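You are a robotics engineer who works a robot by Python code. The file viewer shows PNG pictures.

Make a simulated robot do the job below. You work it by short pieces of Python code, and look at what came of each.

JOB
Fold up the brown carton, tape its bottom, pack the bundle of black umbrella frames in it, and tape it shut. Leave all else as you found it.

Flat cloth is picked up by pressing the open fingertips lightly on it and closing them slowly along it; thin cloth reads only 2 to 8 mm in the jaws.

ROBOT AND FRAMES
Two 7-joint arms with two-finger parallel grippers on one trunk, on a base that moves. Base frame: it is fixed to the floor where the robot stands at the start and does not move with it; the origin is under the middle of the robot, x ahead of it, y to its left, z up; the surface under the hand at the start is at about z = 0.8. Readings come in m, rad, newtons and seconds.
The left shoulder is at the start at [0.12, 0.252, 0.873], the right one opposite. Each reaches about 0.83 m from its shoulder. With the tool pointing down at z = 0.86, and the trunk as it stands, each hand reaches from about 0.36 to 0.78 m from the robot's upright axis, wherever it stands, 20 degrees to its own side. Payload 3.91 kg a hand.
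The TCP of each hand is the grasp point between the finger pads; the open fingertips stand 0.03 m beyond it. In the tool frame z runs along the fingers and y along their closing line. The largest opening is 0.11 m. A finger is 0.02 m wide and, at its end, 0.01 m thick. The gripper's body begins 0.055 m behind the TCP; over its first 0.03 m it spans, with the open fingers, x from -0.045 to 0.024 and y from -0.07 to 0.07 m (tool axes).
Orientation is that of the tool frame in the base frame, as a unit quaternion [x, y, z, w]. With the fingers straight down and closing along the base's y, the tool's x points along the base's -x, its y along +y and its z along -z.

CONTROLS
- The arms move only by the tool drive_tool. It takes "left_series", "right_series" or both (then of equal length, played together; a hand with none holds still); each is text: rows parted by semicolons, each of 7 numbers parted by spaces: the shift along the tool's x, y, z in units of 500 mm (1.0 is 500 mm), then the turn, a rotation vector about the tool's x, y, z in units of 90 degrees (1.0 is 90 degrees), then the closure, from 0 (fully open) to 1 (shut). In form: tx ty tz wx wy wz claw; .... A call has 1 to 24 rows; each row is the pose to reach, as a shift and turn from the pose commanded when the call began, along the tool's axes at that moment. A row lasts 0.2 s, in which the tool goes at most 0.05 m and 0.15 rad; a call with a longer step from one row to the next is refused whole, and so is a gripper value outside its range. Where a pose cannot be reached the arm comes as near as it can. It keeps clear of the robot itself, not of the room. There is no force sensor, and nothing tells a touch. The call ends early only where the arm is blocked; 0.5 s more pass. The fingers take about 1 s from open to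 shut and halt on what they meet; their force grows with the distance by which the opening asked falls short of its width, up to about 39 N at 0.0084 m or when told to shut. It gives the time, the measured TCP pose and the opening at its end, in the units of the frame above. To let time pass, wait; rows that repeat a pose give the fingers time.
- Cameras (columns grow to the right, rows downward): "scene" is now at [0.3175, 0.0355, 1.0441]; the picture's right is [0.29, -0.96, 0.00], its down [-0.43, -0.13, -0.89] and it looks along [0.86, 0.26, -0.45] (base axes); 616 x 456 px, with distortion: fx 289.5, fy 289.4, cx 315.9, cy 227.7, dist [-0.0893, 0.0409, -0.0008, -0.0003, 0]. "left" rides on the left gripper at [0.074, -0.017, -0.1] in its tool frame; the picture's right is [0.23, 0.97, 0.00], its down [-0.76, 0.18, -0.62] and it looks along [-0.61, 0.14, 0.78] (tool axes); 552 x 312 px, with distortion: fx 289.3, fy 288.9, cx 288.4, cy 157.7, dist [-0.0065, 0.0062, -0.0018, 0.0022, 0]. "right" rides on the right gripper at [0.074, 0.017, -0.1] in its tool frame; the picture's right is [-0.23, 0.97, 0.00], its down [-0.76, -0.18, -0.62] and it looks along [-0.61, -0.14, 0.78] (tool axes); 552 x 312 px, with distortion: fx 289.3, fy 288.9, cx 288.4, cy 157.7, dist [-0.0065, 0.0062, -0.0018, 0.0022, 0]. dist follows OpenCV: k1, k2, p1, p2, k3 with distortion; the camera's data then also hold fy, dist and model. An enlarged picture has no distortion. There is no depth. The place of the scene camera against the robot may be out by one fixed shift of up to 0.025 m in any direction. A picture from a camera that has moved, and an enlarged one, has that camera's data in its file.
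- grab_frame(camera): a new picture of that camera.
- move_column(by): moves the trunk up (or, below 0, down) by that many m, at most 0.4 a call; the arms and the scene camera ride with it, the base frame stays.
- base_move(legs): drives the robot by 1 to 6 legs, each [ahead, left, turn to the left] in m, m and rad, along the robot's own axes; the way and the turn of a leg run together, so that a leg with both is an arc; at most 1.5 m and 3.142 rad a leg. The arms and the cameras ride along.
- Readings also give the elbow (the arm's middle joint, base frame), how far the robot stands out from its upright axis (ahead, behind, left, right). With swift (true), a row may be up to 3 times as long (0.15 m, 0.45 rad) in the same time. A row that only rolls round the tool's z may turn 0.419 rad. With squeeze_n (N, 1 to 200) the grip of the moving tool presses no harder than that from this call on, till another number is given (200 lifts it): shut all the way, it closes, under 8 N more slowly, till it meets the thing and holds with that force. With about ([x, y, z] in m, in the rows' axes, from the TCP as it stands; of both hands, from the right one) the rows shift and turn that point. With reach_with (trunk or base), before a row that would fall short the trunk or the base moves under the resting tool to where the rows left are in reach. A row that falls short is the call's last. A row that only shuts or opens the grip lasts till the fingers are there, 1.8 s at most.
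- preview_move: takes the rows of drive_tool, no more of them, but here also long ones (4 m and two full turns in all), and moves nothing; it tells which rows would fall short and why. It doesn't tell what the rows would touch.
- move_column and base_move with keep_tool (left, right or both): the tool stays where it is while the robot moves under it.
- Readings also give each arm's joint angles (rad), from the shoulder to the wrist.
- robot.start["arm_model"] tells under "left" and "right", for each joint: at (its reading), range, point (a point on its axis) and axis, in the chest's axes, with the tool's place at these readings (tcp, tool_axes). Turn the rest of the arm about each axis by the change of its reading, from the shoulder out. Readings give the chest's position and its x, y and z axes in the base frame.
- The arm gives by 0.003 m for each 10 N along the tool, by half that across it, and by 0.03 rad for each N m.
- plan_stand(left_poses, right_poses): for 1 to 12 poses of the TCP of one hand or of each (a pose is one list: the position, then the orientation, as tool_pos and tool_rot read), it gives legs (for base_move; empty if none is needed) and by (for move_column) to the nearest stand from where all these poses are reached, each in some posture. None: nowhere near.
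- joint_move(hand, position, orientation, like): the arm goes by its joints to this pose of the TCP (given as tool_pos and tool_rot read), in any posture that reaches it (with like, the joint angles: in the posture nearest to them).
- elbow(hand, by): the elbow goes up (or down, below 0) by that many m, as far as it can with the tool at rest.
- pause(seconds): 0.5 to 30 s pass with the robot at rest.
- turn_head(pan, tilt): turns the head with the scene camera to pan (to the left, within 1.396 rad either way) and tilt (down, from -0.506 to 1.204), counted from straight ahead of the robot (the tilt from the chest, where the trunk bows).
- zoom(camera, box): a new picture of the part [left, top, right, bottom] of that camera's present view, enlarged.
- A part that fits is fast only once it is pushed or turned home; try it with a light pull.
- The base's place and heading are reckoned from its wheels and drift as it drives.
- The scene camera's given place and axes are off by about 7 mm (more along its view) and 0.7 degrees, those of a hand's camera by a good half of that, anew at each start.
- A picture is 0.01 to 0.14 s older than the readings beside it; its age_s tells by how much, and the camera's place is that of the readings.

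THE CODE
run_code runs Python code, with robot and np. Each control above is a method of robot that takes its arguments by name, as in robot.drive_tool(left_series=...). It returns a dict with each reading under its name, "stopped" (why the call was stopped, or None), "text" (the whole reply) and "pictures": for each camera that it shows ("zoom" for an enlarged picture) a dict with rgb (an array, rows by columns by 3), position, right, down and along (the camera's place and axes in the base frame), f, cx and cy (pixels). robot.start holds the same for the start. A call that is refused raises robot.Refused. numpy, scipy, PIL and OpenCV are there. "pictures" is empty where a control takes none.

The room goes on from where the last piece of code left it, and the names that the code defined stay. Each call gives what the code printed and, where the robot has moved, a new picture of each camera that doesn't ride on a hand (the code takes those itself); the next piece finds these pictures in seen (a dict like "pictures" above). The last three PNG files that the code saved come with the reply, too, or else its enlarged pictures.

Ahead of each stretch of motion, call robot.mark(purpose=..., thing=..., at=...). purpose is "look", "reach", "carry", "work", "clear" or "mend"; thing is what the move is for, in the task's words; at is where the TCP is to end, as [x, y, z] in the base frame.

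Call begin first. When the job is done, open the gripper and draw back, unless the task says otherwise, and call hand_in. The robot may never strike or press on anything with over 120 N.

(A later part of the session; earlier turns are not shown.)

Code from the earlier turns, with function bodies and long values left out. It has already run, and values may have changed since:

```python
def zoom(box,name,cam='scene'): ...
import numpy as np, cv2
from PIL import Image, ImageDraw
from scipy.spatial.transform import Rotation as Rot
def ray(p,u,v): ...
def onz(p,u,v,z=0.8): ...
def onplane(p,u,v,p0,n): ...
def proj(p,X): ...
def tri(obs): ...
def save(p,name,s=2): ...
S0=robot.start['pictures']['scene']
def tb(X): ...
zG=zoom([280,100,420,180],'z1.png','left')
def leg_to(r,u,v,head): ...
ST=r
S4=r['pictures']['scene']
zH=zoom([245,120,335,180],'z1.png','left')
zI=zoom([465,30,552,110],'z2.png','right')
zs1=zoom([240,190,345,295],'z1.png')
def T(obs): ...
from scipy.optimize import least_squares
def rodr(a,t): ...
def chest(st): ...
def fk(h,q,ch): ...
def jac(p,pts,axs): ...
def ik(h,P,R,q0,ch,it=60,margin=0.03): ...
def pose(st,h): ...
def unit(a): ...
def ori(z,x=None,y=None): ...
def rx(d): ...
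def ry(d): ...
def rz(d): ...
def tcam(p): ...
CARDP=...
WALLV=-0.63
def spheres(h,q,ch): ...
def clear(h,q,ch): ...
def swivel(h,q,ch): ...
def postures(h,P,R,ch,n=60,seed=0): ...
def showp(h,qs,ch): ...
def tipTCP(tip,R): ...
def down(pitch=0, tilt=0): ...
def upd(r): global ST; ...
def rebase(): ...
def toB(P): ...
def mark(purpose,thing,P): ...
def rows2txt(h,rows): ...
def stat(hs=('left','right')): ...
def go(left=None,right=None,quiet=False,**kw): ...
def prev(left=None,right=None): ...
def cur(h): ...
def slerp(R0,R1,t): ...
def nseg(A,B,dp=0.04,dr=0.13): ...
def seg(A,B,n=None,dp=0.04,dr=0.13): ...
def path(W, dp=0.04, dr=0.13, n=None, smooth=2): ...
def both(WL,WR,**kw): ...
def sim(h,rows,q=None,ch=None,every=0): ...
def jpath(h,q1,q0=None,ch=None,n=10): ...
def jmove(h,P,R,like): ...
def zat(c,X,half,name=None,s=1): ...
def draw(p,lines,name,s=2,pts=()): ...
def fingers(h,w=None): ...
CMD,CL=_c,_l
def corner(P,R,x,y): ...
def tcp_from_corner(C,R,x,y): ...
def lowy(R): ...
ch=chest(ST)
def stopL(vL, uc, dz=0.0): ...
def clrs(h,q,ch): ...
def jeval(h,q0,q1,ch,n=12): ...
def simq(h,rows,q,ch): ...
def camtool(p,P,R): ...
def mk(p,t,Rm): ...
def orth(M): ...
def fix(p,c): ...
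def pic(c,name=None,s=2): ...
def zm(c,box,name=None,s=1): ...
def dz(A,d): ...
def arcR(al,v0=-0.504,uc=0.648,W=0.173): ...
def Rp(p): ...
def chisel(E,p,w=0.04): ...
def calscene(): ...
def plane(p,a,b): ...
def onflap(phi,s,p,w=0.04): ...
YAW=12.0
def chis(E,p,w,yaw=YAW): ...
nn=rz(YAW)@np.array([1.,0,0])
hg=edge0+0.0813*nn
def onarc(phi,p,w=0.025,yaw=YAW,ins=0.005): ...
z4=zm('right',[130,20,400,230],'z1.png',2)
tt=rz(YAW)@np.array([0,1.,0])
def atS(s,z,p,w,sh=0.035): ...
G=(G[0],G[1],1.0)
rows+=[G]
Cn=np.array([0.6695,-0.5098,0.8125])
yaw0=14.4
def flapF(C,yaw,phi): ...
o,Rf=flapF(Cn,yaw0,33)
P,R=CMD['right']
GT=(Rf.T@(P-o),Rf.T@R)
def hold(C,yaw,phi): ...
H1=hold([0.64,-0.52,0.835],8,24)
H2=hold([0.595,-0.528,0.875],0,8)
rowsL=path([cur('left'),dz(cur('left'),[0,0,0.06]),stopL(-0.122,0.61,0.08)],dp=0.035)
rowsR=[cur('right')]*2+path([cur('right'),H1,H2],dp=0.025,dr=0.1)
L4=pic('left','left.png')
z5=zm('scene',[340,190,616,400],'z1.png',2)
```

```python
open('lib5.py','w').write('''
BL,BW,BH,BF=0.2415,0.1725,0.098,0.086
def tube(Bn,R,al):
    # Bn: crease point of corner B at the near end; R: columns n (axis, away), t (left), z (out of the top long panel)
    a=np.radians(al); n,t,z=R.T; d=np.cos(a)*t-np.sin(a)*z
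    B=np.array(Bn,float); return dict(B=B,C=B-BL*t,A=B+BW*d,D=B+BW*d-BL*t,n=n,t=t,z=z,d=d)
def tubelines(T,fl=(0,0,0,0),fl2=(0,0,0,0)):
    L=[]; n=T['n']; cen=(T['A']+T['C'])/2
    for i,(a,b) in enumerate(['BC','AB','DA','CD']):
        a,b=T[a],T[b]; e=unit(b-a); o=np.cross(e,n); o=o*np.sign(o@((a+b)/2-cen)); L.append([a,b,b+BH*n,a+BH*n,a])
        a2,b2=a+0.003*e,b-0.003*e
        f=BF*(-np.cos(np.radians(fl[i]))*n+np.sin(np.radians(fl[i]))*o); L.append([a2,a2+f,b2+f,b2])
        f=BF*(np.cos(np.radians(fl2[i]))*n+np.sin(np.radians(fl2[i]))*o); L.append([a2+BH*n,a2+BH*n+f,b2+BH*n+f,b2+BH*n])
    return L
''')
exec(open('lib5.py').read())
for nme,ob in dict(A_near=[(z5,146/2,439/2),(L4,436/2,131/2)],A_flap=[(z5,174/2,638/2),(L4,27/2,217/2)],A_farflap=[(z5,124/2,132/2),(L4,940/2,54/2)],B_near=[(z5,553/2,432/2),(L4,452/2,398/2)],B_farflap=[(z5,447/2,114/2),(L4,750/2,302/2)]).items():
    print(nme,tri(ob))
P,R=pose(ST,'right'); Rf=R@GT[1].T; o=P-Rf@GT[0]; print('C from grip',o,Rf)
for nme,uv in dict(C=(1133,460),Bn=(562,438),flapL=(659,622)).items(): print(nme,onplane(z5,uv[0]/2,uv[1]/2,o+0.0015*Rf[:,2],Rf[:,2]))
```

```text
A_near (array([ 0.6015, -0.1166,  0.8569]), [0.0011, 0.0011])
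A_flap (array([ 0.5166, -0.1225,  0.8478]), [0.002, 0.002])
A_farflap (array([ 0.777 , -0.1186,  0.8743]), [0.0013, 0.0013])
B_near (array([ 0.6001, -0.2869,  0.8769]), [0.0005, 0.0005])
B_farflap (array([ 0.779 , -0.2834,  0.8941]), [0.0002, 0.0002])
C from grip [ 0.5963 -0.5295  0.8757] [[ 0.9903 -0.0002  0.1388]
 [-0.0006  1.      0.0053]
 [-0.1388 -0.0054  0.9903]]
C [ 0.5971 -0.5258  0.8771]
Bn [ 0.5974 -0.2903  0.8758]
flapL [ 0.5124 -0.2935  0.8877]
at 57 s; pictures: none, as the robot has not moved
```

```python
def CR(yaw,pitch,roll=0): return rz(yaw)@ry(pitch)@rx(roll)
B0=np.array([0.5985,-0.288,0.8755]); R0c=CR(0,-5.6)
def Rhold(Bn,Rc,phi):
    C=np.array(Bn)-BL*Rc[:,1]; Rf=Rc@ry(phi); return (C+Rf@GT[0],Rf@GT[1],1.0)
OFF=0.003
def Lhold(Bn,Rc,al,beta=20,back=0.0,out=0.0,c=1.0,phi=0,sB=0.037):
    T=tube(Bn,Rc,al); n,d=T['n'],T['d']; m=np.cross(n,d)
    Bs=T['B']-OFF*T['z']+OFF*m+0.003*n     # the hinge lies a little inside the board
    f=np.radians(phi); n2=np.cos(f)*n-np.sin(f)*m
    b=np.radians(beta); z=np.cos(b)*n2-np.sin(b)*d; x=np.sin(b)*n2+np.cos(b)*d
    tip=Bs+sB*d-(BF-0.04)*n2
    return (tip-(0.03+back)*z+out*m,ori(z,x=x),c)
def armarm(ql,qr,ch):
    a=spheres('left',ql,ch); b=spheres('right',qr,ch)
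    return (np.linalg.norm(a[:,None,:3]-b[None,:,:3],axis=2)-a[:,None,3]-b[None,:,3]).min()
def cartonclr(Bn,Rc,al):
    X=np.concatenate([np.array(l) for l in tubelines(tube(Bn,Rc,al))])
    return np.round([X[:,2].min()-0.801,np.linalg.norm(X[:,None]-CARDP[None],axis=2).min(),X[:,1].min()-WALLV,X[:,0].max()],3)
def interp(K,step=6.0):
    K=[np.array(k,float) for k in K]; out=[]
    for a,b in zip(K[:-1],K[1:]):
        d=np.abs(b-a); n=int(np.ceil(max(np.linalg.norm(d[:3])/0.03,np.sqrt((d[3:7]**2).sum())/step,1e-3)))
        out+=[a+(b-a)*t for t in np.arange(1,n+1)/n]
    return out
def states2rows(S,beta=20):
    RL=[];RR=[]
    for s in S:   # B(3), yaw, pitch, roll, alpha, phi
        Rc=CR(*s[3:6]); RL.append(Lhold(s[:3],Rc,s[6],beta)); RR.append(Rhold(s[:3],Rc,s[7]))
    return RL,RR
def simboth(S,ql,qr,every=3,beta=20):
    RL,RR=states2rows(S,beta)
    for i,(s,a,b) in enumerate(zip(S,RL,RR)):
        ql,el=ik('left',a[0],a[1],ql,ch); qr,er=ik('right',b[0],b[1],qr,ch)
        if i%every==0 or i==len(S)-1: print(i,np.round(s[3:],0),'L',np.round(ql,1),np.round(clear('left',ql,ch)[[0,2,3]],2),'%.3f'%el,'R',np.round(qr,1),np.round(clear('right',qr,ch)[1:],2),'%.3f'%er,'aa %.3f'%armarm(ql,qr,ch),cartonclr(s[:3],CR(*s[3:6]),s[6]))
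    return ql,qr
ch=chest(ST); qL=np.array(ST['left_joint angles']); qR=np.array(ST['right_joint angles'])
s0=[*B0,0,-5.6,0,6.7,13.6]
s1=[0.66,-0.27,0.92,-15,10,0,6.7,15]
rows=path([cur('left'),Lhold(s1[:3],CR(*s1[3:6]),6.7,back=0.07,out=0.02),Lhold(s1[:3],CR(*s1[3:6]),6.7)])
ql=sim('left',rows,every=3)
qr=sim('right',states2rows(interp([s0,s1]))[1])
s2=[0.66,-0.17,1.02,-15,30,0,70,10]; s3=[0.66,-0.14,1.02,-15,35,0,128,5]; s4=[0.68,-0.15,1.02,-10,60,0,90,-5]; s5=[0.70,-0.15,0.99,0,90,0,90,-22]
simboth(interp([s1,s2,s3,s4,s5]),ql,qr)
```

```text
0 [ 1.67  0.29 -1.66  1.88  0.51 -1.05  0.11] sw 84 [0.051 0.433 0.115 0.635] e 0.0000
3 [ 1.59  0.23 -1.73  1.96 -0.   -1.17  0.22] sw 81 [0.086 0.485 0.099 0.558] e 0.0000
6 [ 1.52  0.09 -1.81  1.78 -0.43 -1.16  0.29] sw 80 [0.093 0.446 0.071 0.495] e 0.0000
left n 8 worst clr [0.051 0.425 0.057 0.432] maxerr 0.0000 end q [ 1.51  0.03 -1.81  1.61 -0.44 -1.07  0.34] sw 81
right n 4 worst clr [0.35  0.126 0.038 0.092] maxerr 0.0001 end q [ 0.46 -0.31  0.59  2.4   0.14 -1.23  1.13] sw -20
0 [-15.  12.   0.  12.  15.] L [ 1.5  0.1 -1.8  1.7 -0.5 -1.1  0.4] [0.08 0.06 0.46] 0.000 R [ 0.5 -0.3  0.6  2.4  0.1 -1.3  1.1] [0.18 0.12 0.08] 0.000 aa 0.122 [0.055 0.152 0.091 0.87 ]
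3 [-15.  17.   0.  28.  13.] L [ 1.4  0.1 -1.7  1.8 -0.4 -1.1  0.5] [0.09 0.08 0.53] 0.000 R [ 0.6 -0.3  0.5  2.5 -0.1 -1.5  1.2] [0.2  0.14 0.03] 0.002 aa 0.105 [0.022 0.139 0.117 0.847]
6 [-15.  22.   0.  44.  12.] L [ 1.4  0.2 -1.6  1.9 -0.4 -1.2  0.7] [0.1  0.09 0.56] 0.000 R [ 0.7 -0.3  0.4  2.5 -0.2 -1.6  1.2] [0.22 0.11 0.03] 0.010 aa 0.086 [-0.001  0.135  0.143  0.825]
9 [-15.  27.   0.  59.  11.] L [ 1.3  0.2 -1.4  2.  -0.4 -1.3  0.8] [0.11 0.1  0.56] 0.000 R [ 0.8 -0.3  0.2  2.5 -0.4 -1.8  1.3] [0.24 0.09 0.03] 0.009 aa 0.057 [-0.013  0.143  0.169  0.818]
12 [-15.  30.   0.  76.  10.] L [ 1.2  0.1 -1.3  2.  -0.4 -1.4  0.9] [0.11 0.08 0.51] 0.000 R [ 0.9 -0.3  0.2  2.5 -0.5 -2.   1.3] [0.26 0.08 0.03] 0.004 aa 0.037 [-0.018  0.17   0.19   0.812]
15 [-15.  32.   0.  93.   8.] L [ 1.1  0.  -1.3  2.  -0.5 -1.5  1.1] [0.11 0.07 0.41] 0.000 R [ 0.9 -0.3  0.1  2.5 -0.5 -2.   1.3] [0.27 0.08 0.03] 0.004 aa 0.019 [-0.025  0.207  0.199  0.81 ]
18 [-15.  34.   0. 111.   6.] L [ 1.  -0.1 -1.2  1.9 -0.6 -1.6  1.3] [0.12 0.07 0.29] 0.000 R [ 0.9 -0.3  0.1  2.5 -0.5 -1.9  1.3] [0.28 0.09 0.03] 0.004 aa -0.006 [-0.017  0.199  0.173  0.807]
21 [-15.  35.   0. 128.   5.] L [ 1.  -0.2 -1.1  1.8 -0.7 -1.7  1.5] [0.13 0.08 0.17] 0.000 R [ 0.8 -0.3  0.1  2.5 -0.6 -1.9  1.3] [0.29 0.09 0.03] 0.003 aa -0.029 [0.002 0.191 0.137 0.805]
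24 [-13.  44.   0. 114.   1.] L [ 1.1 -0.2 -1.1  1.9 -0.5 -1.7  1.2] [0.12 0.08 0.17] 0.000 R [ 0.9 -0.4  0.2  2.4 -0.6 -2.   1.2] [0.28 0.09 0.03] 0.009 aa -0.021 [-0.023  0.194  0.179  0.795]
27 [-11.  54.   0. 100.  -2.] L [ 1.1 -0.2 -1.   1.8 -0.3 -1.8  0.9] [0.11 0.09 0.17] 0.000 R [ 1.  -0.4  0.2  2.3 -0.6 -2.   1.2] [0.27 0.09 0.03] 0.024 aa -0.012 [-0.03   0.197  0.223  0.781]
30 [-8. 65.  0. 90. -8.] L [ 1.2 -0.3 -0.9  1.7 -0.1 -1.9  0.8] [0.11 0.11 0.09] 0.000 R [ 1.1 -0.4  0.3  2.1 -0.6 -2.   1.1] [0.26 0.1  0.03] 0.033 aa 0.002 [-0.026  0.201  0.23   0.76 ]
33 [ -3.  80.   0.  90. -16.] L [ 1.5 -0.3 -0.9  1.4  0.4 -2.   1. ] [0.11 0.19 0.04] 0.000 R [ 1.3 -0.4  0.4  1.9 -0.6 -2.   1. ] [0.25 0.12 0.03] 0.031 aa -0.003 [-0.012  0.205  0.237  0.725]
35 [  0.  90.   0.  90. -22.] L [ 1.6 -0.3 -0.8  1.2  0.5 -2.   1. ] [0.11 0.21 0.03] 0.000 R [ 1.4 -0.4  0.5  1.7 -0.7 -2.   0.9] [0.24 0.14 0.03] 0.025 aa -0.004 [0.005 0.208 0.239 0.7  ]
at 57 s; pictures: none, as the robot has not moved
```

```python
gG=fix(tcam(zG),'left'); gH=fix(tcam(zH),'left'); gI=fix(tcam(zI),'right'); gS0=fix(tcam(S0),'scene'); gS4=fix(tcam(S4),'scene'); gs1=fix(tcam(zs1),'scene')
print('hub top',tri([(gG,333,135),(gH,218,161)]))
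print('roll top far/right', tri([(gH,106,152),(gI,456,190)]))
print('handle top corner near roll, far side',tri([(gG,241,181),(gH,94,170),(gI,421,199)]))
print('plate corner',tri([(gG,199,97),(gI,349,108)]))
for z in (0.85,0.86):
    print(z,'hub',onz(gH,218,161,z+0.004),'roll edges',onz(gH,106,152,z),onz(gH,331,160,z),onz(gH,215,243,z))
    print('  roller',onz(gH,407,277,z),onz(gH,384,277,z),onz(gH,431,277,z),'blade',onz(gH,377,248,z),onz(gH,395,237,z))
for z in (0.835,0.845):
    print(z,'handle',onz(gI,157,256,z),onz(gI,162,279,z),onz(gI,410,181,z),onz(gI,421,200,z))
print('plate',onz(gI,349,108,0.804),onz(gI,403,95,0.804),onz(gI,340,172,0.804))
Image.fromarray(zH['rgb'][120:310,300:470]).resize((1020,1140),Image.BICUBIC).save('z1.png')
Image.fromarray(S0['rgb'][170:230,100:200]).resize((1000,600),Image.BICUBIC).save('z2.png')
```

```text
hub top (array([0.802 , 0.2766, 0.961 ]), [0.0001, 0.0001])
roll top far/right (array([0.8955, 0.2374, 0.856 ]), [0.0058, 0.0058])
handle top corner near roll, far side (array([0.9113, 0.2352, 0.8434]), [0.0023, 0.0023, 0.0004])
plate corner (array([0.8753, 0.2198, 0.7956]), [0.0008, 0.0008])
0.85 hub [0.8831 0.2899 0.854 ] roll edges [0.8929 0.2368 0.85  ] [0.8734 0.3433 0.85  ] [0.9375 0.2993 0.85  ]
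  roller [0.938  0.3999 0.85  ] [0.9406 0.3884 0.85  ] [0.9352 0.4119 0.85  ] blade [0.9225 0.3797 0.85  ] [0.9134 0.3866 0.85  ]
0.86 hub [0.8756 0.2886 0.864 ] roll edges [0.8852 0.2365 0.86  ] [0.866  0.3412 0.86  ] [0.9291 0.2979 0.86  ]
  roller [0.9295 0.3967 0.86  ] [0.9321 0.3854 0.86  ] [0.9268 0.4085 0.86  ] blade [0.9143 0.3769 0.86  ] [0.9054 0.3837 0.86  ]
0.835 handle [0.9192 0.1104 0.835 ] [0.9349 0.1154 0.835 ] [0.9048 0.2334 0.835 ] [0.9179 0.2423 0.835 ]
0.845 handle [0.9127 0.1047 0.845 ] [0.9281 0.1095 0.845 ] [0.8985 0.2255 0.845 ] [0.9114 0.2342 0.845 ]
plate [0.8717 0.2142 0.804 ] [0.8709 0.2403 0.804 ] [0.9094 0.2187 0.804 ]
at 57 s; pictures: z1.png, z2.png
```

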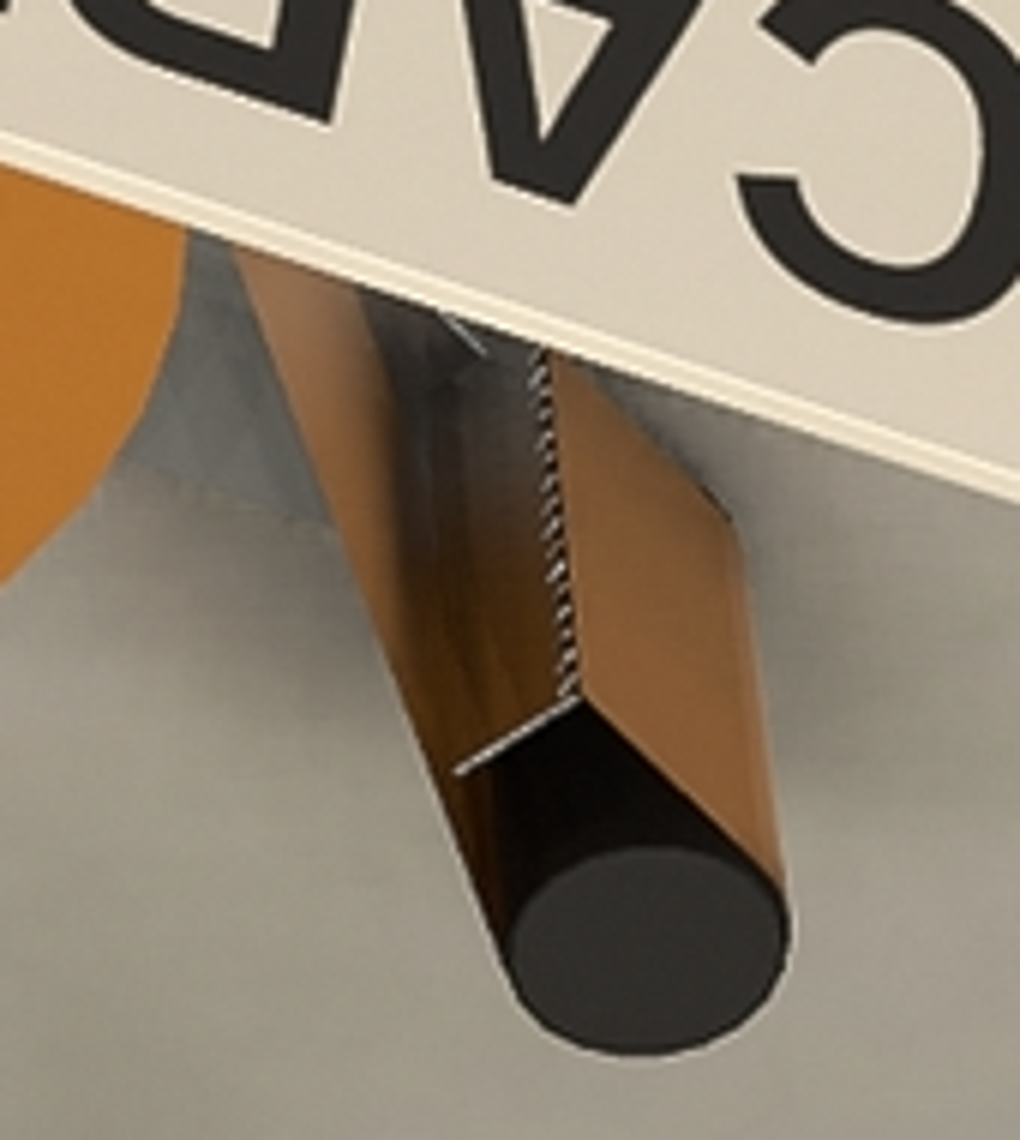

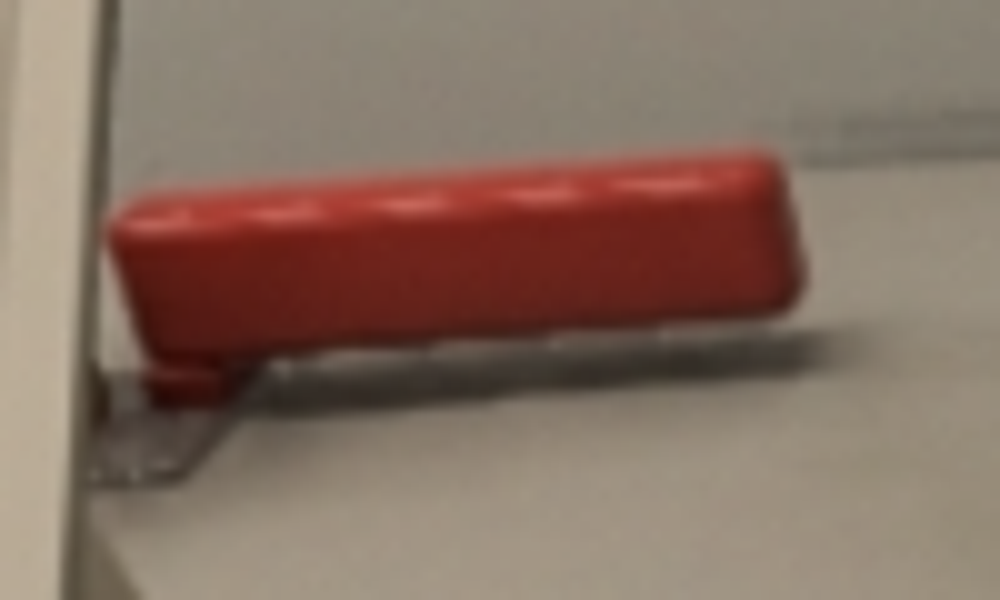

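```python
import time
def chest_at(bu,bv,z,head=0.0):
    f=(z-0.8865)/(1.186-0.8865); x=0.102+(0.032-0.102)*f; p=42.6+(22.4-42.6)*f
    return (np.array([bu,bv,0])+rz(head)@np.array([x,0,z]), rz(head)@ry(p))
def margins(ql,qr,ch):
    a=clear('left',ql,ch); b=clear('right',qr,ch)
    return np.array([a[0]-0.02,a[2]-0.01,(a[3]-0.05)/4,b[1]-0.03,b[2]-0.01,(b[3]-0.05)/4,armarm(ql,qr,ch)+0.015])
def keys(x):
    s1=[x[0],x[1],x[2],x[3],x[4],0,6.7,15]
    s3=[x[5],x[6],x[7],x[8],x[9],x[10],126,x[11]]
    s2=list(np.array(s1)*0.45+np.array(s3)*0.55); s2[2]=x[12]
    s5=[x[13],x[14],0.992,x[15],90,0,90,x[16]]
    s4=list(np.array(s3)*0.5+np.array(s5)*0.5); s4[2]=x[17]; s4[6]=95
    return [s1,s2,s3,s4,s5]
def cost(x,ch,qL,qR,step=14,det=False):
    K=keys(x); s1=K[0]; c=0; ql=qL; qr=qR
    for P,R,_ in path([cur('left'),Lhold(s1[:3],CR(*s1[3:6]),6.7,x[18],back=0.07,out=0.02)],dp=0.1,dr=0.3): ql,e=ik('left',P,R,ql,ch,it=8)
    worst=np.full(11,9.)
    for k in range(4):
        for t in (0,0.34,0.67,1.0)[(k>0):]:
            s=np.array(K[k])*(1-t)+np.array(K[k+1])*t; Rc=CR(*s[3:6]); a=Lhold(s[:3],Rc,s[6],x[18]); b=Rhold(s[:3],Rc,s[7])
            ql,el=ik('left',a[0],a[1],ql,ch,it=8); qr,er=ik('right',b[0],b[1],qr,ch,it=8)
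            cc=cartonclr(s[:3],Rc,s[6]); m=np.r_[margins(ql,qr,ch),cc[0]-(0.012 if k<3 or t<0.5 else -0.01),cc[1]-0.03,cc[2]-0.03,0.92-cc[3]]
            worst=np.minimum(worst,m); c+=np.sum(np.minimum(m-0.025,0)**2)+20*(el**2+er**2)
    if det: print(np.round(worst,3))
    return c+1e-7*(x[15]**2+x[10]**2+x[8]**2)
x0=np.array([0.68,-0.27,0.92,-15,10, 0.72,-0.17,1.04,-15,25,0,5, 1.02, 0.73,-0.15,0,-22, 1.04, 20.])
sg=np.array([.02,.02,.02,5,5,.02,.02,.02,5,5,5,4,.02,.02,.02,5,3,.01,3])
lo=np.array([.55,-.3,.86,-30,-10,.55,-.35,.9,-40,-10,-60,-30,.9,.62,-.25,-30,-30,1.0,0]); hi=np.array([.76,-.15,1.1,15,50,.8,0,1.2,30,80,40,30,1.2,.8,-.08,35,0,1.1,28])
def opt(f,x0,sg,lo,hi,T=25,seed=0,lam=16):
    rs=np.random.RandomState(seed); m=x0.copy(); s=sg.copy(); t0=time.time(); best=(f(m),m.copy()); n=0
    while time.time()-t0<T:
        X=np.clip(m+s*rs.randn(lam,len(m)),lo,hi); c=np.array([f(x) for x in X]); i=np.argsort(c)[:lam//4]; n+=1
        if c[i[0]]<best[0]: best=(c[i[0]],X[i[0]].copy())
        s=0.9*s+0.1*np.sqrt(((X[i]-m)**2).mean(0)); m=X[i].mean(0)
    print('gens',n,'cost %.5f'%best[0]); return best[1]
for name,chx in (('as is',ch),('high',chest_at(0.11,-0.03,1.255)),('high,right',chest_at(0.11,-0.13,1.255))):
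    ql,_=ik('left',*CMD['left'],qL,chx); qr,_=ik('right',*CMD['right'],qR,chx)
    xb=opt(lambda x:cost(x,chx,ql,qr),x0,sg,lo,hi,T=25); print(name,np.round(xb,2)); cost(xb,chx,ql,qr,det=True)
```

```text
gens 11 cost 0.00549
as is [  0.67  -0.29   0.97  -1.77  10.29   0.74  -0.16   1.08 -12.29  19.26
  -9.62  -5.54   1.04   0.77  -0.11  -3.17 -28.38   1.07  17.29]
[ 0.068  0.085  0.006  0.088  0.056 -0.005  0.005 -0.009  0.139  0.057
  0.01 ]
gens 9 cost 0.00420
high [  0.65  -0.3    1.    -0.73  28.1    0.71  -0.12   1.08 -11.53  17.08
  -9.7   -3.18   1.04   0.71  -0.12  -2.42 -19.69   1.08  15.32]
[ 0.09   0.126  0.022  0.076  0.126 -0.004  0.008 -0.001  0.138  0.062
  0.04 ]
gens 11 cost 0.01035
high,right [  0.65  -0.27   0.95 -13.49   4.21   0.68  -0.12   1.08 -28.75  20.55
  -6.62   1.49   1.06   0.75  -0.17  -1.01 -25.02   1.08  19.99]
[ 0.093  0.065  0.041  0.137  0.115 -0.005  0.02   0.003  0.116  0.056
  0.057]
at 57 s; pictures: none, as the robot has not moved
```

```python
def carry_cmd(old):
    # shift the commanded poses by what the chest-borne hands have moved
    for h in ('left','right'): CMD[h]=pose(ST,h)
mark("work","brown carton: hold it higher",CMD['right'][0]+[0,0,0.07])
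upd(robot.move_column(by=0.07)); print(ST['stopped'],ST['trunk travel left (down, up)']); rebase(); stat()
ch=chest(ST)
P,R=CMD['right']; print(Rhold(B0+[0,0,0.07],R0c,13.6)[0],P)
s0=[*(B0+[0,0,0.07]),0,-5.6,0,6.7,13.6]
s1=[0.66,-0.285,0.98,-5,14,0,6.7,13.6]
s2=[0.69,-0.2,1.055,-9,17,-5,72,8]; s3=[0.71,-0.13,1.07,-12,17,-10,126,0]; s4=[0.71,-0.125,1.08,-6,55,0,93,-10]; s5=[0.72,-0.12,0.992,0,90,0,90,-20]
BETA=17
pre=Lhold(s1[:3],CR(*s1[3:6]),6.7,BETA,back=0.06,out=0.0035,c=1-0.016/0.11)
rowsL=path([cur('left'),(pre[0]+[-0.03,0.06,0.015],slerp(CMD['left'][1],pre[1],0.75),0.9),pre])
rowsR=states2rows(interp([s0,s1],step=4))[1]
ql=sim('left',rowsL); qr=sim('right',rowsR)
ql=sim('left',[Lhold(s1[:3],CR(*s1[3:6]),6.7,BETA)],ql)
simboth(interp([s1,s2,s3,s4,s5]),ql,qr,beta=BETA)
X=np.concatenate([np.concatenate([np.linspace(a,b,10) for a,b in zip(l[:-1],l[1:])]) for l in tubelines(tube(s0[:3],R0c,6.7))])
for P,R,c in rowsL: print(np.round(P+0.03*R[:,2],3),end=' ')
```

```text
None [-0.508, 0.007]
left P [ 0.6057 -0.0996  0.9819] err mm [0. 0. 0.] deg [0. 0. 0.] w 0.0 q [ 1.23  0.26 -1.36  1.66  0.67 -1.08 -0.3 ] sw 67 clr [0.058 0.414 0.187 0.659]
right P [ 0.5247 -0.474   0.9519] err mm [0. 0. 0.] deg [0. 0. 0.] w 0.0029 q [-0.08  0.1   0.52  2.    1.03 -0.58  0.8 ] sw 16 clr [0.47  0.113 0.082 0.502]
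t 58.8 chest [ 0.0993 -0.0289  1.2572] out [0.523, 0.28, 0.372, 0.493]
[ 0.5278 -0.4741  0.9551] [ 0.5247 -0.474   0.9519]
left n 6 worst clr [0.088 0.401 0.145 0.33 ] maxerr 0.0001 end q [ 1.1  -0.07 -1.64  1.61 -0.42 -1.33  0.12] sw 64
right n 6 worst clr [0.435 0.115 0.099 0.407] maxerr 0.0001 end q [ 0.29  0.07  0.49  2.1   0.35 -1.22  1.27] sw 0
left n 1 worst clr [0.159 0.379 0.129 0.25 ] maxerr 0.0001 end q [ 1.13 -0.15 -1.62  1.35 -0.4  -1.15  0.18] sw 66
0 [-5. 14. -0. 13. 13.] L [ 1.1 -0.1 -1.6  1.4 -0.5 -1.1  0.3] [0.16 0.13 0.27] 0.000 R [ 0.3  0.1  0.5  2.1  0.3 -1.2  1.3] [0.14 0.18 0.39] 0.000 aa 0.117 [0.103 0.172 0.099 0.846]
3 [-6. 15. -2. 30. 12.] L [ 1.  -0.1 -1.5  1.4 -0.6 -1.1  0.6] [0.15 0.13 0.32] 0.000 R [ 0.3  0.   0.4  2.2  0.2 -1.3  1.3] [0.16 0.19 0.33] 0.000 aa 0.120 [0.07  0.169 0.118 0.847]
6 [-8. 16. -3. 48. 10.] L [ 0.9 -0.1 -1.4  1.4 -0.7 -1.1  0.8] [0.15 0.12 0.34] 0.000 R [ 0.4 -0.   0.3  2.2  0.1 -1.3  1.4] [0.19 0.19 0.29] 0.000 aa 0.108 [0.047 0.182 0.138 0.854]
9 [-9. 17. -5. 66.  9.] L [ 0.9 -0.1 -1.3  1.4 -0.8 -1.1  1.1] [0.16 0.12 0.32] 0.000 R [ 0.4 -0.   0.3  2.3 -0.  -1.4  1.4] [0.22 0.18 0.26] 0.000 aa 0.086 [0.039 0.205 0.158 0.861]
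12 [-10.  17.  -6.  83.   6.] L [ 0.8 -0.1 -1.3  1.4 -0.9 -1.1  1.4] [0.16 0.13 0.29] 0.000 R [ 0.4 -0.1  0.2  2.3 -0.1 -1.4  1.4] [0.24 0.17 0.25] 0.000 aa 0.064 [0.039 0.233 0.177 0.867]
15 [-10.  17.  -8.  99.   4.] L [ 0.8 -0.2 -1.2  1.4 -0.9 -1.2  1.6] [0.16 0.14 0.25] 0.000 R [ 0.4 -0.1  0.1  2.3 -0.2 -1.3  1.4] [0.27 0.18 0.25] 0.000 aa 0.040 [0.05  0.211 0.157 0.873]
18 [-11.  17.  -9. 115.   2.] L [ 0.7 -0.2 -1.1  1.4 -1.  -1.2  1.8] [0.16 0.16 0.2 ] 0.000 R [ 0.4 -0.2  0.   2.3 -0.3 -1.3  1.4] [0.29 0.18 0.25] 0.000 aa 0.017 [0.076 0.189 0.13  0.878]
21 [-11.  21.  -9. 122.  -1.] L [ 0.7 -0.2 -1.   1.5 -0.9 -1.2  1.8] [0.15 0.16 0.18] 0.000 R [ 0.5 -0.2  0.   2.2 -0.3 -1.3  1.4] [0.3  0.17 0.22] 0.000 aa 0.002 [0.083 0.175 0.13  0.878]
24 [ -9.  34.  -6. 111.  -4.] L [ 0.8 -0.2 -1.   1.6 -0.6 -1.4  1.3] [0.15 0.16 0.18] 0.000 R [ 0.6 -0.2  0.1  2.2 -0.3 -1.5  1.4] [0.3  0.16 0.21] 0.000 aa 0.008 [0.043 0.18  0.176 0.86 ]
27 [ -7.  47.  -2. 100.  -8.] L [ 0.9 -0.2 -0.9  1.6 -0.4 -1.6  1. ] [0.14 0.17 0.18] 0.000 R [ 0.7 -0.2  0.1  2.1 -0.3 -1.7  1.4] [0.29 0.16 0.2 ] 0.000 aa 0.015 [0.027 0.185 0.226 0.835]
30 [ -5.  61.   0.  92. -12.] L [ 1.  -0.3 -0.8  1.5 -0.1 -1.7  0.8] [0.14 0.19 0.13] 0.000 R [ 0.8 -0.2  0.2  2.  -0.3 -1.9  1.4] [0.28 0.16 0.14] 0.000 aa 0.017 [0.02  0.185 0.258 0.801]
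33 [ -2.  78.   0.  91. -17.] L [ 1.1 -0.4 -0.6  1.2  0.  -1.8  0.7] [0.12 0.23 0.04] 0.000 R [ 0.9 -0.2  0.2  1.7 -0.3 -1.9  1.4] [0.28 0.17 0.08] 0.000 aa 0.011 [0.005 0.181 0.266 0.754]
35 [  0.  90.   0.  90. -20.] L [ 1.3 -0.4 -0.6  0.9  0.2 -1.8  0.7] [0.11 0.27 0.03] 0.000 R [ 1.  -0.1  0.2  1.5 -0.3 -1.9  1.4] [0.27 0.19 0.07] 0.000 aa 0.008 [0.007 0.183 0.268 0.72 ]
[ 0.601 -0.125  0.971] [ 0.582 -0.136  0.983] [ 0.564 -0.148  0.994] [ 0.55  -0.164  1.003] [ 0.549 -0.188  1.007] [ 0.567 -0.222  1.001]
at 59 s; pictures: scene
```

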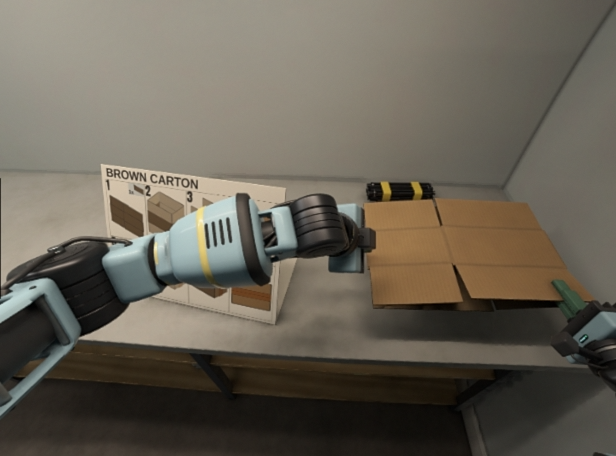

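```python
prev(left=rowsL,right=rowsR)
mark("reach","short flap of the brown carton",pre[0])
go(left=rowsL,right=rowsR)
L4=pic('left'); S6=pic('scene')
T=tube(s1[:3],CR(*s1[3:6]),6.7)
draw(L4,tubelines(T,(13.6,0,0,0))+fingers('left'),'left.png',2)
z5=zm('scene',[330,170,600,350]); draw(z5,tubelines(T,(13.6,0,0,0))+fingers('left')+fingers('right'),'z1.png',2)
```

```text
every row is in reach
left P [ 0.541  -0.2104  1.0092] err mm [1.2 0.2 1.8] deg [-0.   0.1 -0.2] w 0.0163 q [ 1.08 -0.07 -1.62  1.61 -0.42 -1.32  0.1 ] sw 63 clr [0.173 0.401 0.147 0.329]
right P [ 0.5803 -0.4638  1.0163] err mm [-0.3  1.1  3.5] deg [ 0.1 -0.3 -0.1] w 0.0029 q [ 0.29  0.07  0.49  2.11  0.35 -1.22  1.27] sw -0 clr [0.434 0.128 0.176 0.405]
t 61.2 chest [ 0.0992 -0.0289  1.2572] out [0.506, 0.28, 0.311, 0.471]
at 61 s; pictures: scene, left.png, z1.png
```

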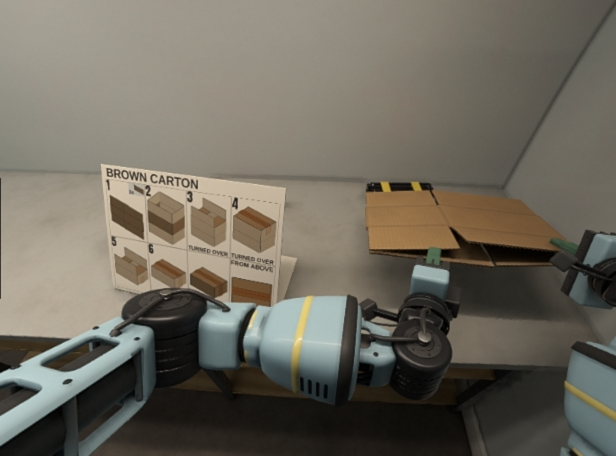

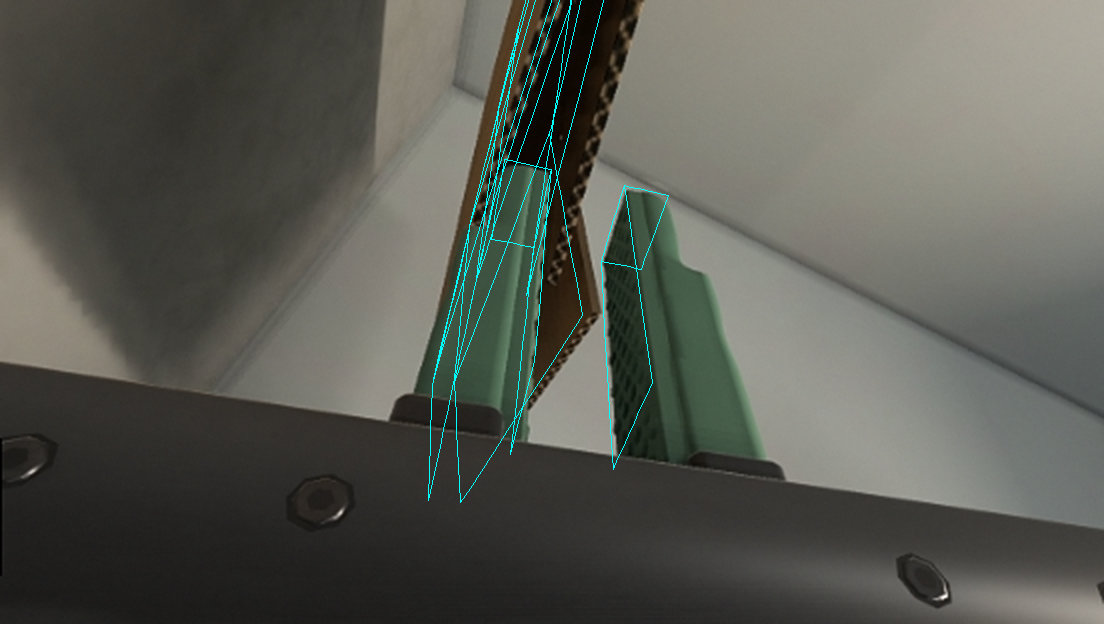

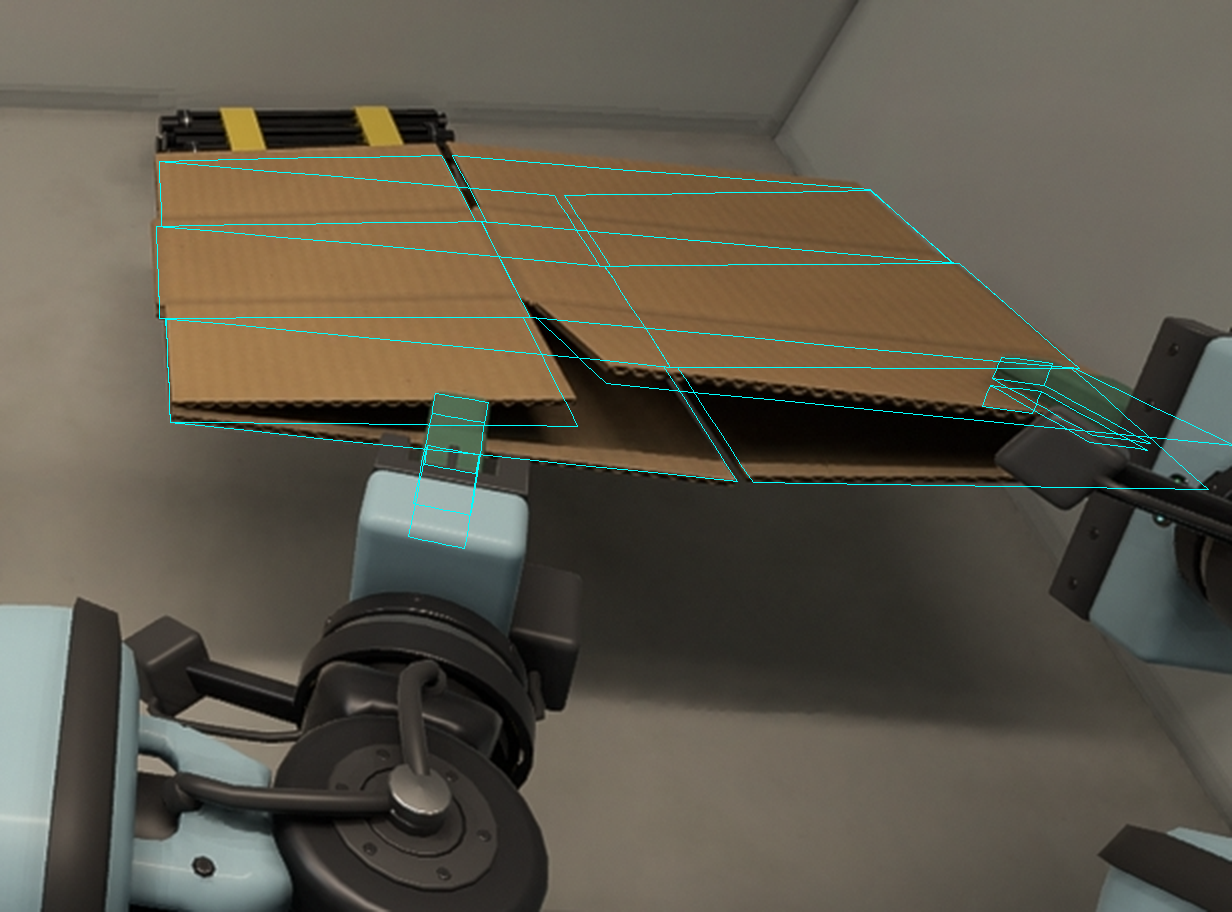

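```python
zl=zm('left',[210,0,370,200]); 
def pts(x):
    Rc=CR(*x[3:6]); T=tube(x[:3],Rc,x[6]); n,t,z,d=T['n'],T['t'],T['z'],T['d']; m=np.cross(n,d); f=np.radians(x[7]); fl=BF*(-np.cos(f)*n+np.sin(f)*z); F=BF-0.003
    return dict(Af=T['A']-0.003*d-F*n,Bf=T['B']+0.003*d-F*n,Bc=T['B']+0.003*n+0.002*d,Lf=T['B']-0.003*t+fl,Ac=T['A']+0.003*n,Aff=T['A']-0.003*d+(BH+F)*n,Bff=T['B']-0.003*t+(BH+BF)*n,Cff=T['C']+0.003*t+(BH+BF)*n,Bmid=T['B']+0.06*d-F*n)
OBS=[(z5,'Af',(171,401)),(z5,'Bf',(576,398)),(z5,'Bc',(525,299)),(z5,'Lf',(610,366)),(z5,'Ac',(156,303)),(z5,'Aff',(156,152)),(z5,'Bff',(447,143)),(z5,'Cff',(858,182)),(L4,'Bf',(560,286)),(L4,'Lf',(601,314))]
P,R=pose(ST,'right')
def res(x):
    p=pts(x); r=[(proj(c,p[k])[0]-np.array(uv)/2+0.25)/c['f']*np.linalg.norm(p[k]-c['position'])*1000 for c,k,uv in OBS]
    o,nn_=plane(L4,(643/2,0),(560/2,286/2)); r.append([(p['Bmid']-o)@nn_*2000])
    h=Rhold(x[:3],CR(*x[3:6]),x[7]); r.append((h[0]-P)*300); r.append(Rot.from_matrix(h[1]@R.T).as_rotvec()*40)
    return np.concatenate(r)
s=least_squares(res,np.array(s1)); print(s.x); print(np.round(s.fun,1)); sf=s.x
T=tube(sf[:3],CR(*sf[3:6]),sf[6]); draw(zl,tubelines(T,(sf[7],0,0,0))[1:4]+fingers('left'),'left.png',2)
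Pl,Rl=pose(ST,'left'); print('flap edge in left tool frame',Rl.T@(pts(sf)['Bf']-Pl),Rl.T@(pts(sf)['Bmid']-Pl))
```

```text
[ 0.6647 -0.2837  0.9873 -4.2961 14.5243  1.3966  8.1802 12.1636]
[-0.1  0.2  1.   1.  -1.1 -1.8 -0.6  0.1  0.9 -1.  -1.4  0.9 -0.1 -0.2
  1.   0.4 -1.2  0.4  0.5 -0.1 -0.1  1.7 -0.3 -0.5  0.8 -0.5  0.3]
flap edge in left tool frame [-0.0441  0.0036  0.0639] [0.0101 0.0033 0.0463]
at 61 s; pictures: left.png
```

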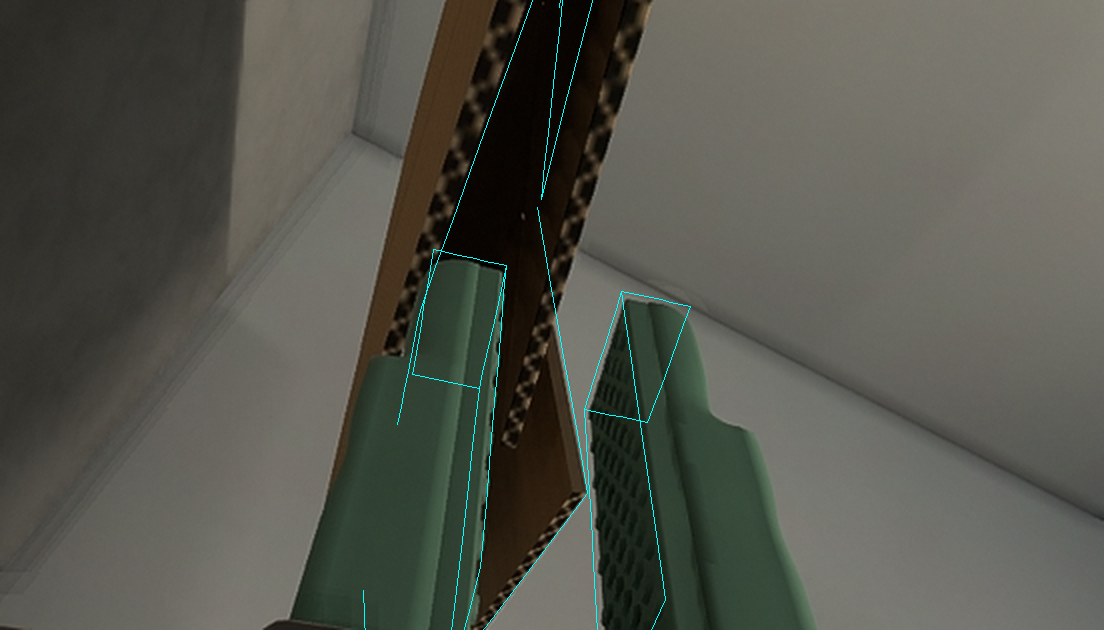

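```python
rebase(); P,R=CMD['left']
c16=CL['left']
Rc=CR(*sf[3:6]); T=tube(sf[:3],Rc,sf[6]); m=np.cross(T['n'],T['d'])
Rl=Lhold(sf[:3],Rc,sf[6],BETA)[1]
P1=P+R@[0,0.0042,0.008]; P2=P+R@[0,0.004,0.060]; P3=P+R@[0,0.0018,0.060]
rows=[(P1,Rl,c16)]+seg((P1,Rl,c16),(P2,Rl,c16),3)+[(P3,Rl,1.0)]
mark("reach","short flap of the brown carton",P3)
go(left=rows); stat(('right',))
z5=zm('scene',[330,170,600,350]); draw(z5,tubelines(T,(sf[7],0,0,0))[:4]+fingers('left'),'z1.png',2)
```

```text
left P [ 0.5954 -0.2321  1.0012] err mm [-0.4  0.6  2.3] deg [0.1 0.1 0.7] w 0.0024 q [ 1.12 -0.16 -1.58  1.35 -0.39 -1.17  0.14] sw 64 clr [0.162 0.377 0.139 0.24 ]
t 62.9 chest [ 0.0989 -0.0289  1.2575] out [0.521, 0.28, 0.315, 0.472]
right P [ 0.5812 -0.466   1.0168] err mm [ 0.8 -2.3  0.5] deg [-0.4 -0.2 -1.9] w 0.0029 q [ 0.3   0.05  0.49  2.11  0.3  -1.21  1.29] sw -1 clr [0.433 0.127 0.177 0.405]
t 62.9 chest [ 0.0989 -0.0289  1.2575] out [0.521, 0.28, 0.315, 0.472]
at 63 s; pictures: scene, z1.png
```

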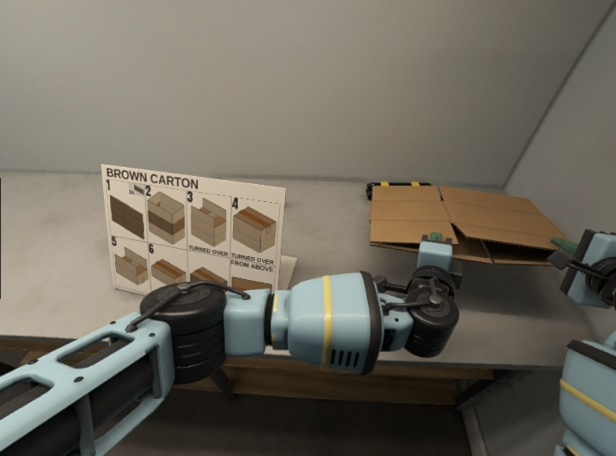

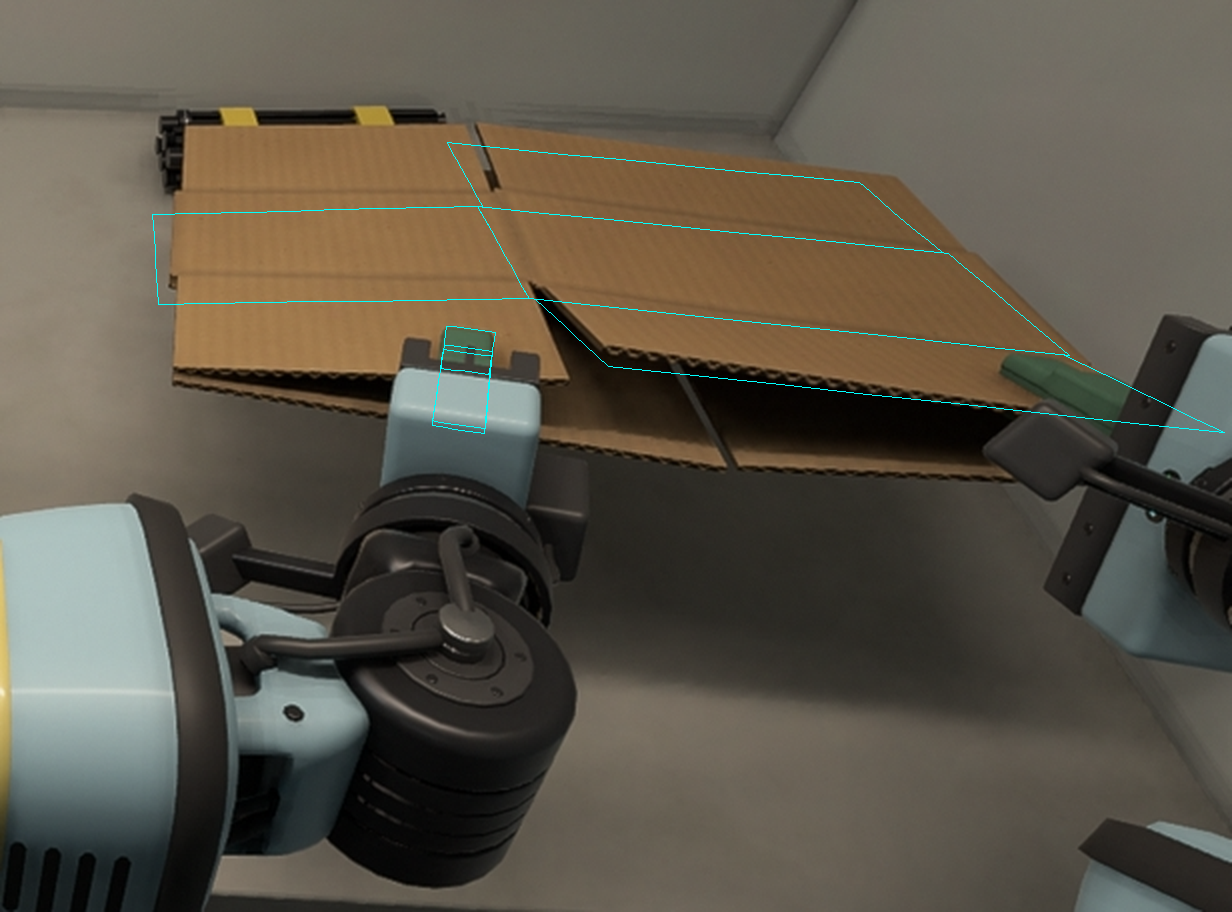

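```python
L4=pic('left','left.png'); R5=pic('right','right.png')
OBS=[(z5,'Af',(174,368)),(z5,'Bf',(569,378)),(z5,'Bc',(528,282)),(z5,'Lf',(607,346)),(z5,'Ac',(170,275)),(z5,'Aff',(186,125)),(z5,'Bff',(476,124)),(z5,'Cff',(896,176))]
PR,RR_=pose(ST,'right'); PL,RL_=pose(ST,'left')
def res(x):
    p=pts(x); r=[(proj(c,p[k])[0]-np.array(uv)/2+0.25)/c['f']*np.linalg.norm(p[k]-c['position'])*1000 for c,k,uv in OBS]
    Rc=CR(*x[3:6]); T=tube(x[:3],Rc,x[6]); m=np.cross(T['n'],T['d']); zf=(Rc@ry(x[7]))[:,2]
    r.append([((PR-T['B'])@zf+0.0016)*1000,((PL-T['B'])@m+0.0016)*1000]); r.append(np.cross(zf,RR_[:,1])*100); r.append(np.cross(m,RL_[:,1])*60)
    return np.concatenate(r)
s=least_squares(res,sf); print(s.x); print(np.round(s.fun,1)); sg_=s.x
Rc=CR(*sg_[3:6]); T=tube(sg_[:3],Rc,sg_[6])
print('left tip depth',(PL+0.03*RL_[:,2]-pts(sg_)['Bf'])@T['n'],'right tip depth',(PR+0.03*RR_[:,2]-pts(sg_)['Lf'])@(Rc@ry(sg_[7]))[:,0])
```

```text
[ 0.6766 -0.2909  0.9873 -7.8931 12.8412  1.0001  8.3288 13.7601]
[-0.7  0.2  1.3  1.8  1.7 -2.2 -1.4 -0.9  0.3 -1.8 -2.   1.2 -0.2  0.1
  0.6  0.6 -0.4  1.6 -0.3  0.7  0.2 -0.3  1.4 -0.1]
left tip depth 0.02287729442689905 right tip depth 0.038935562473521375
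at 63 s; pictures: left.png, right.png
```

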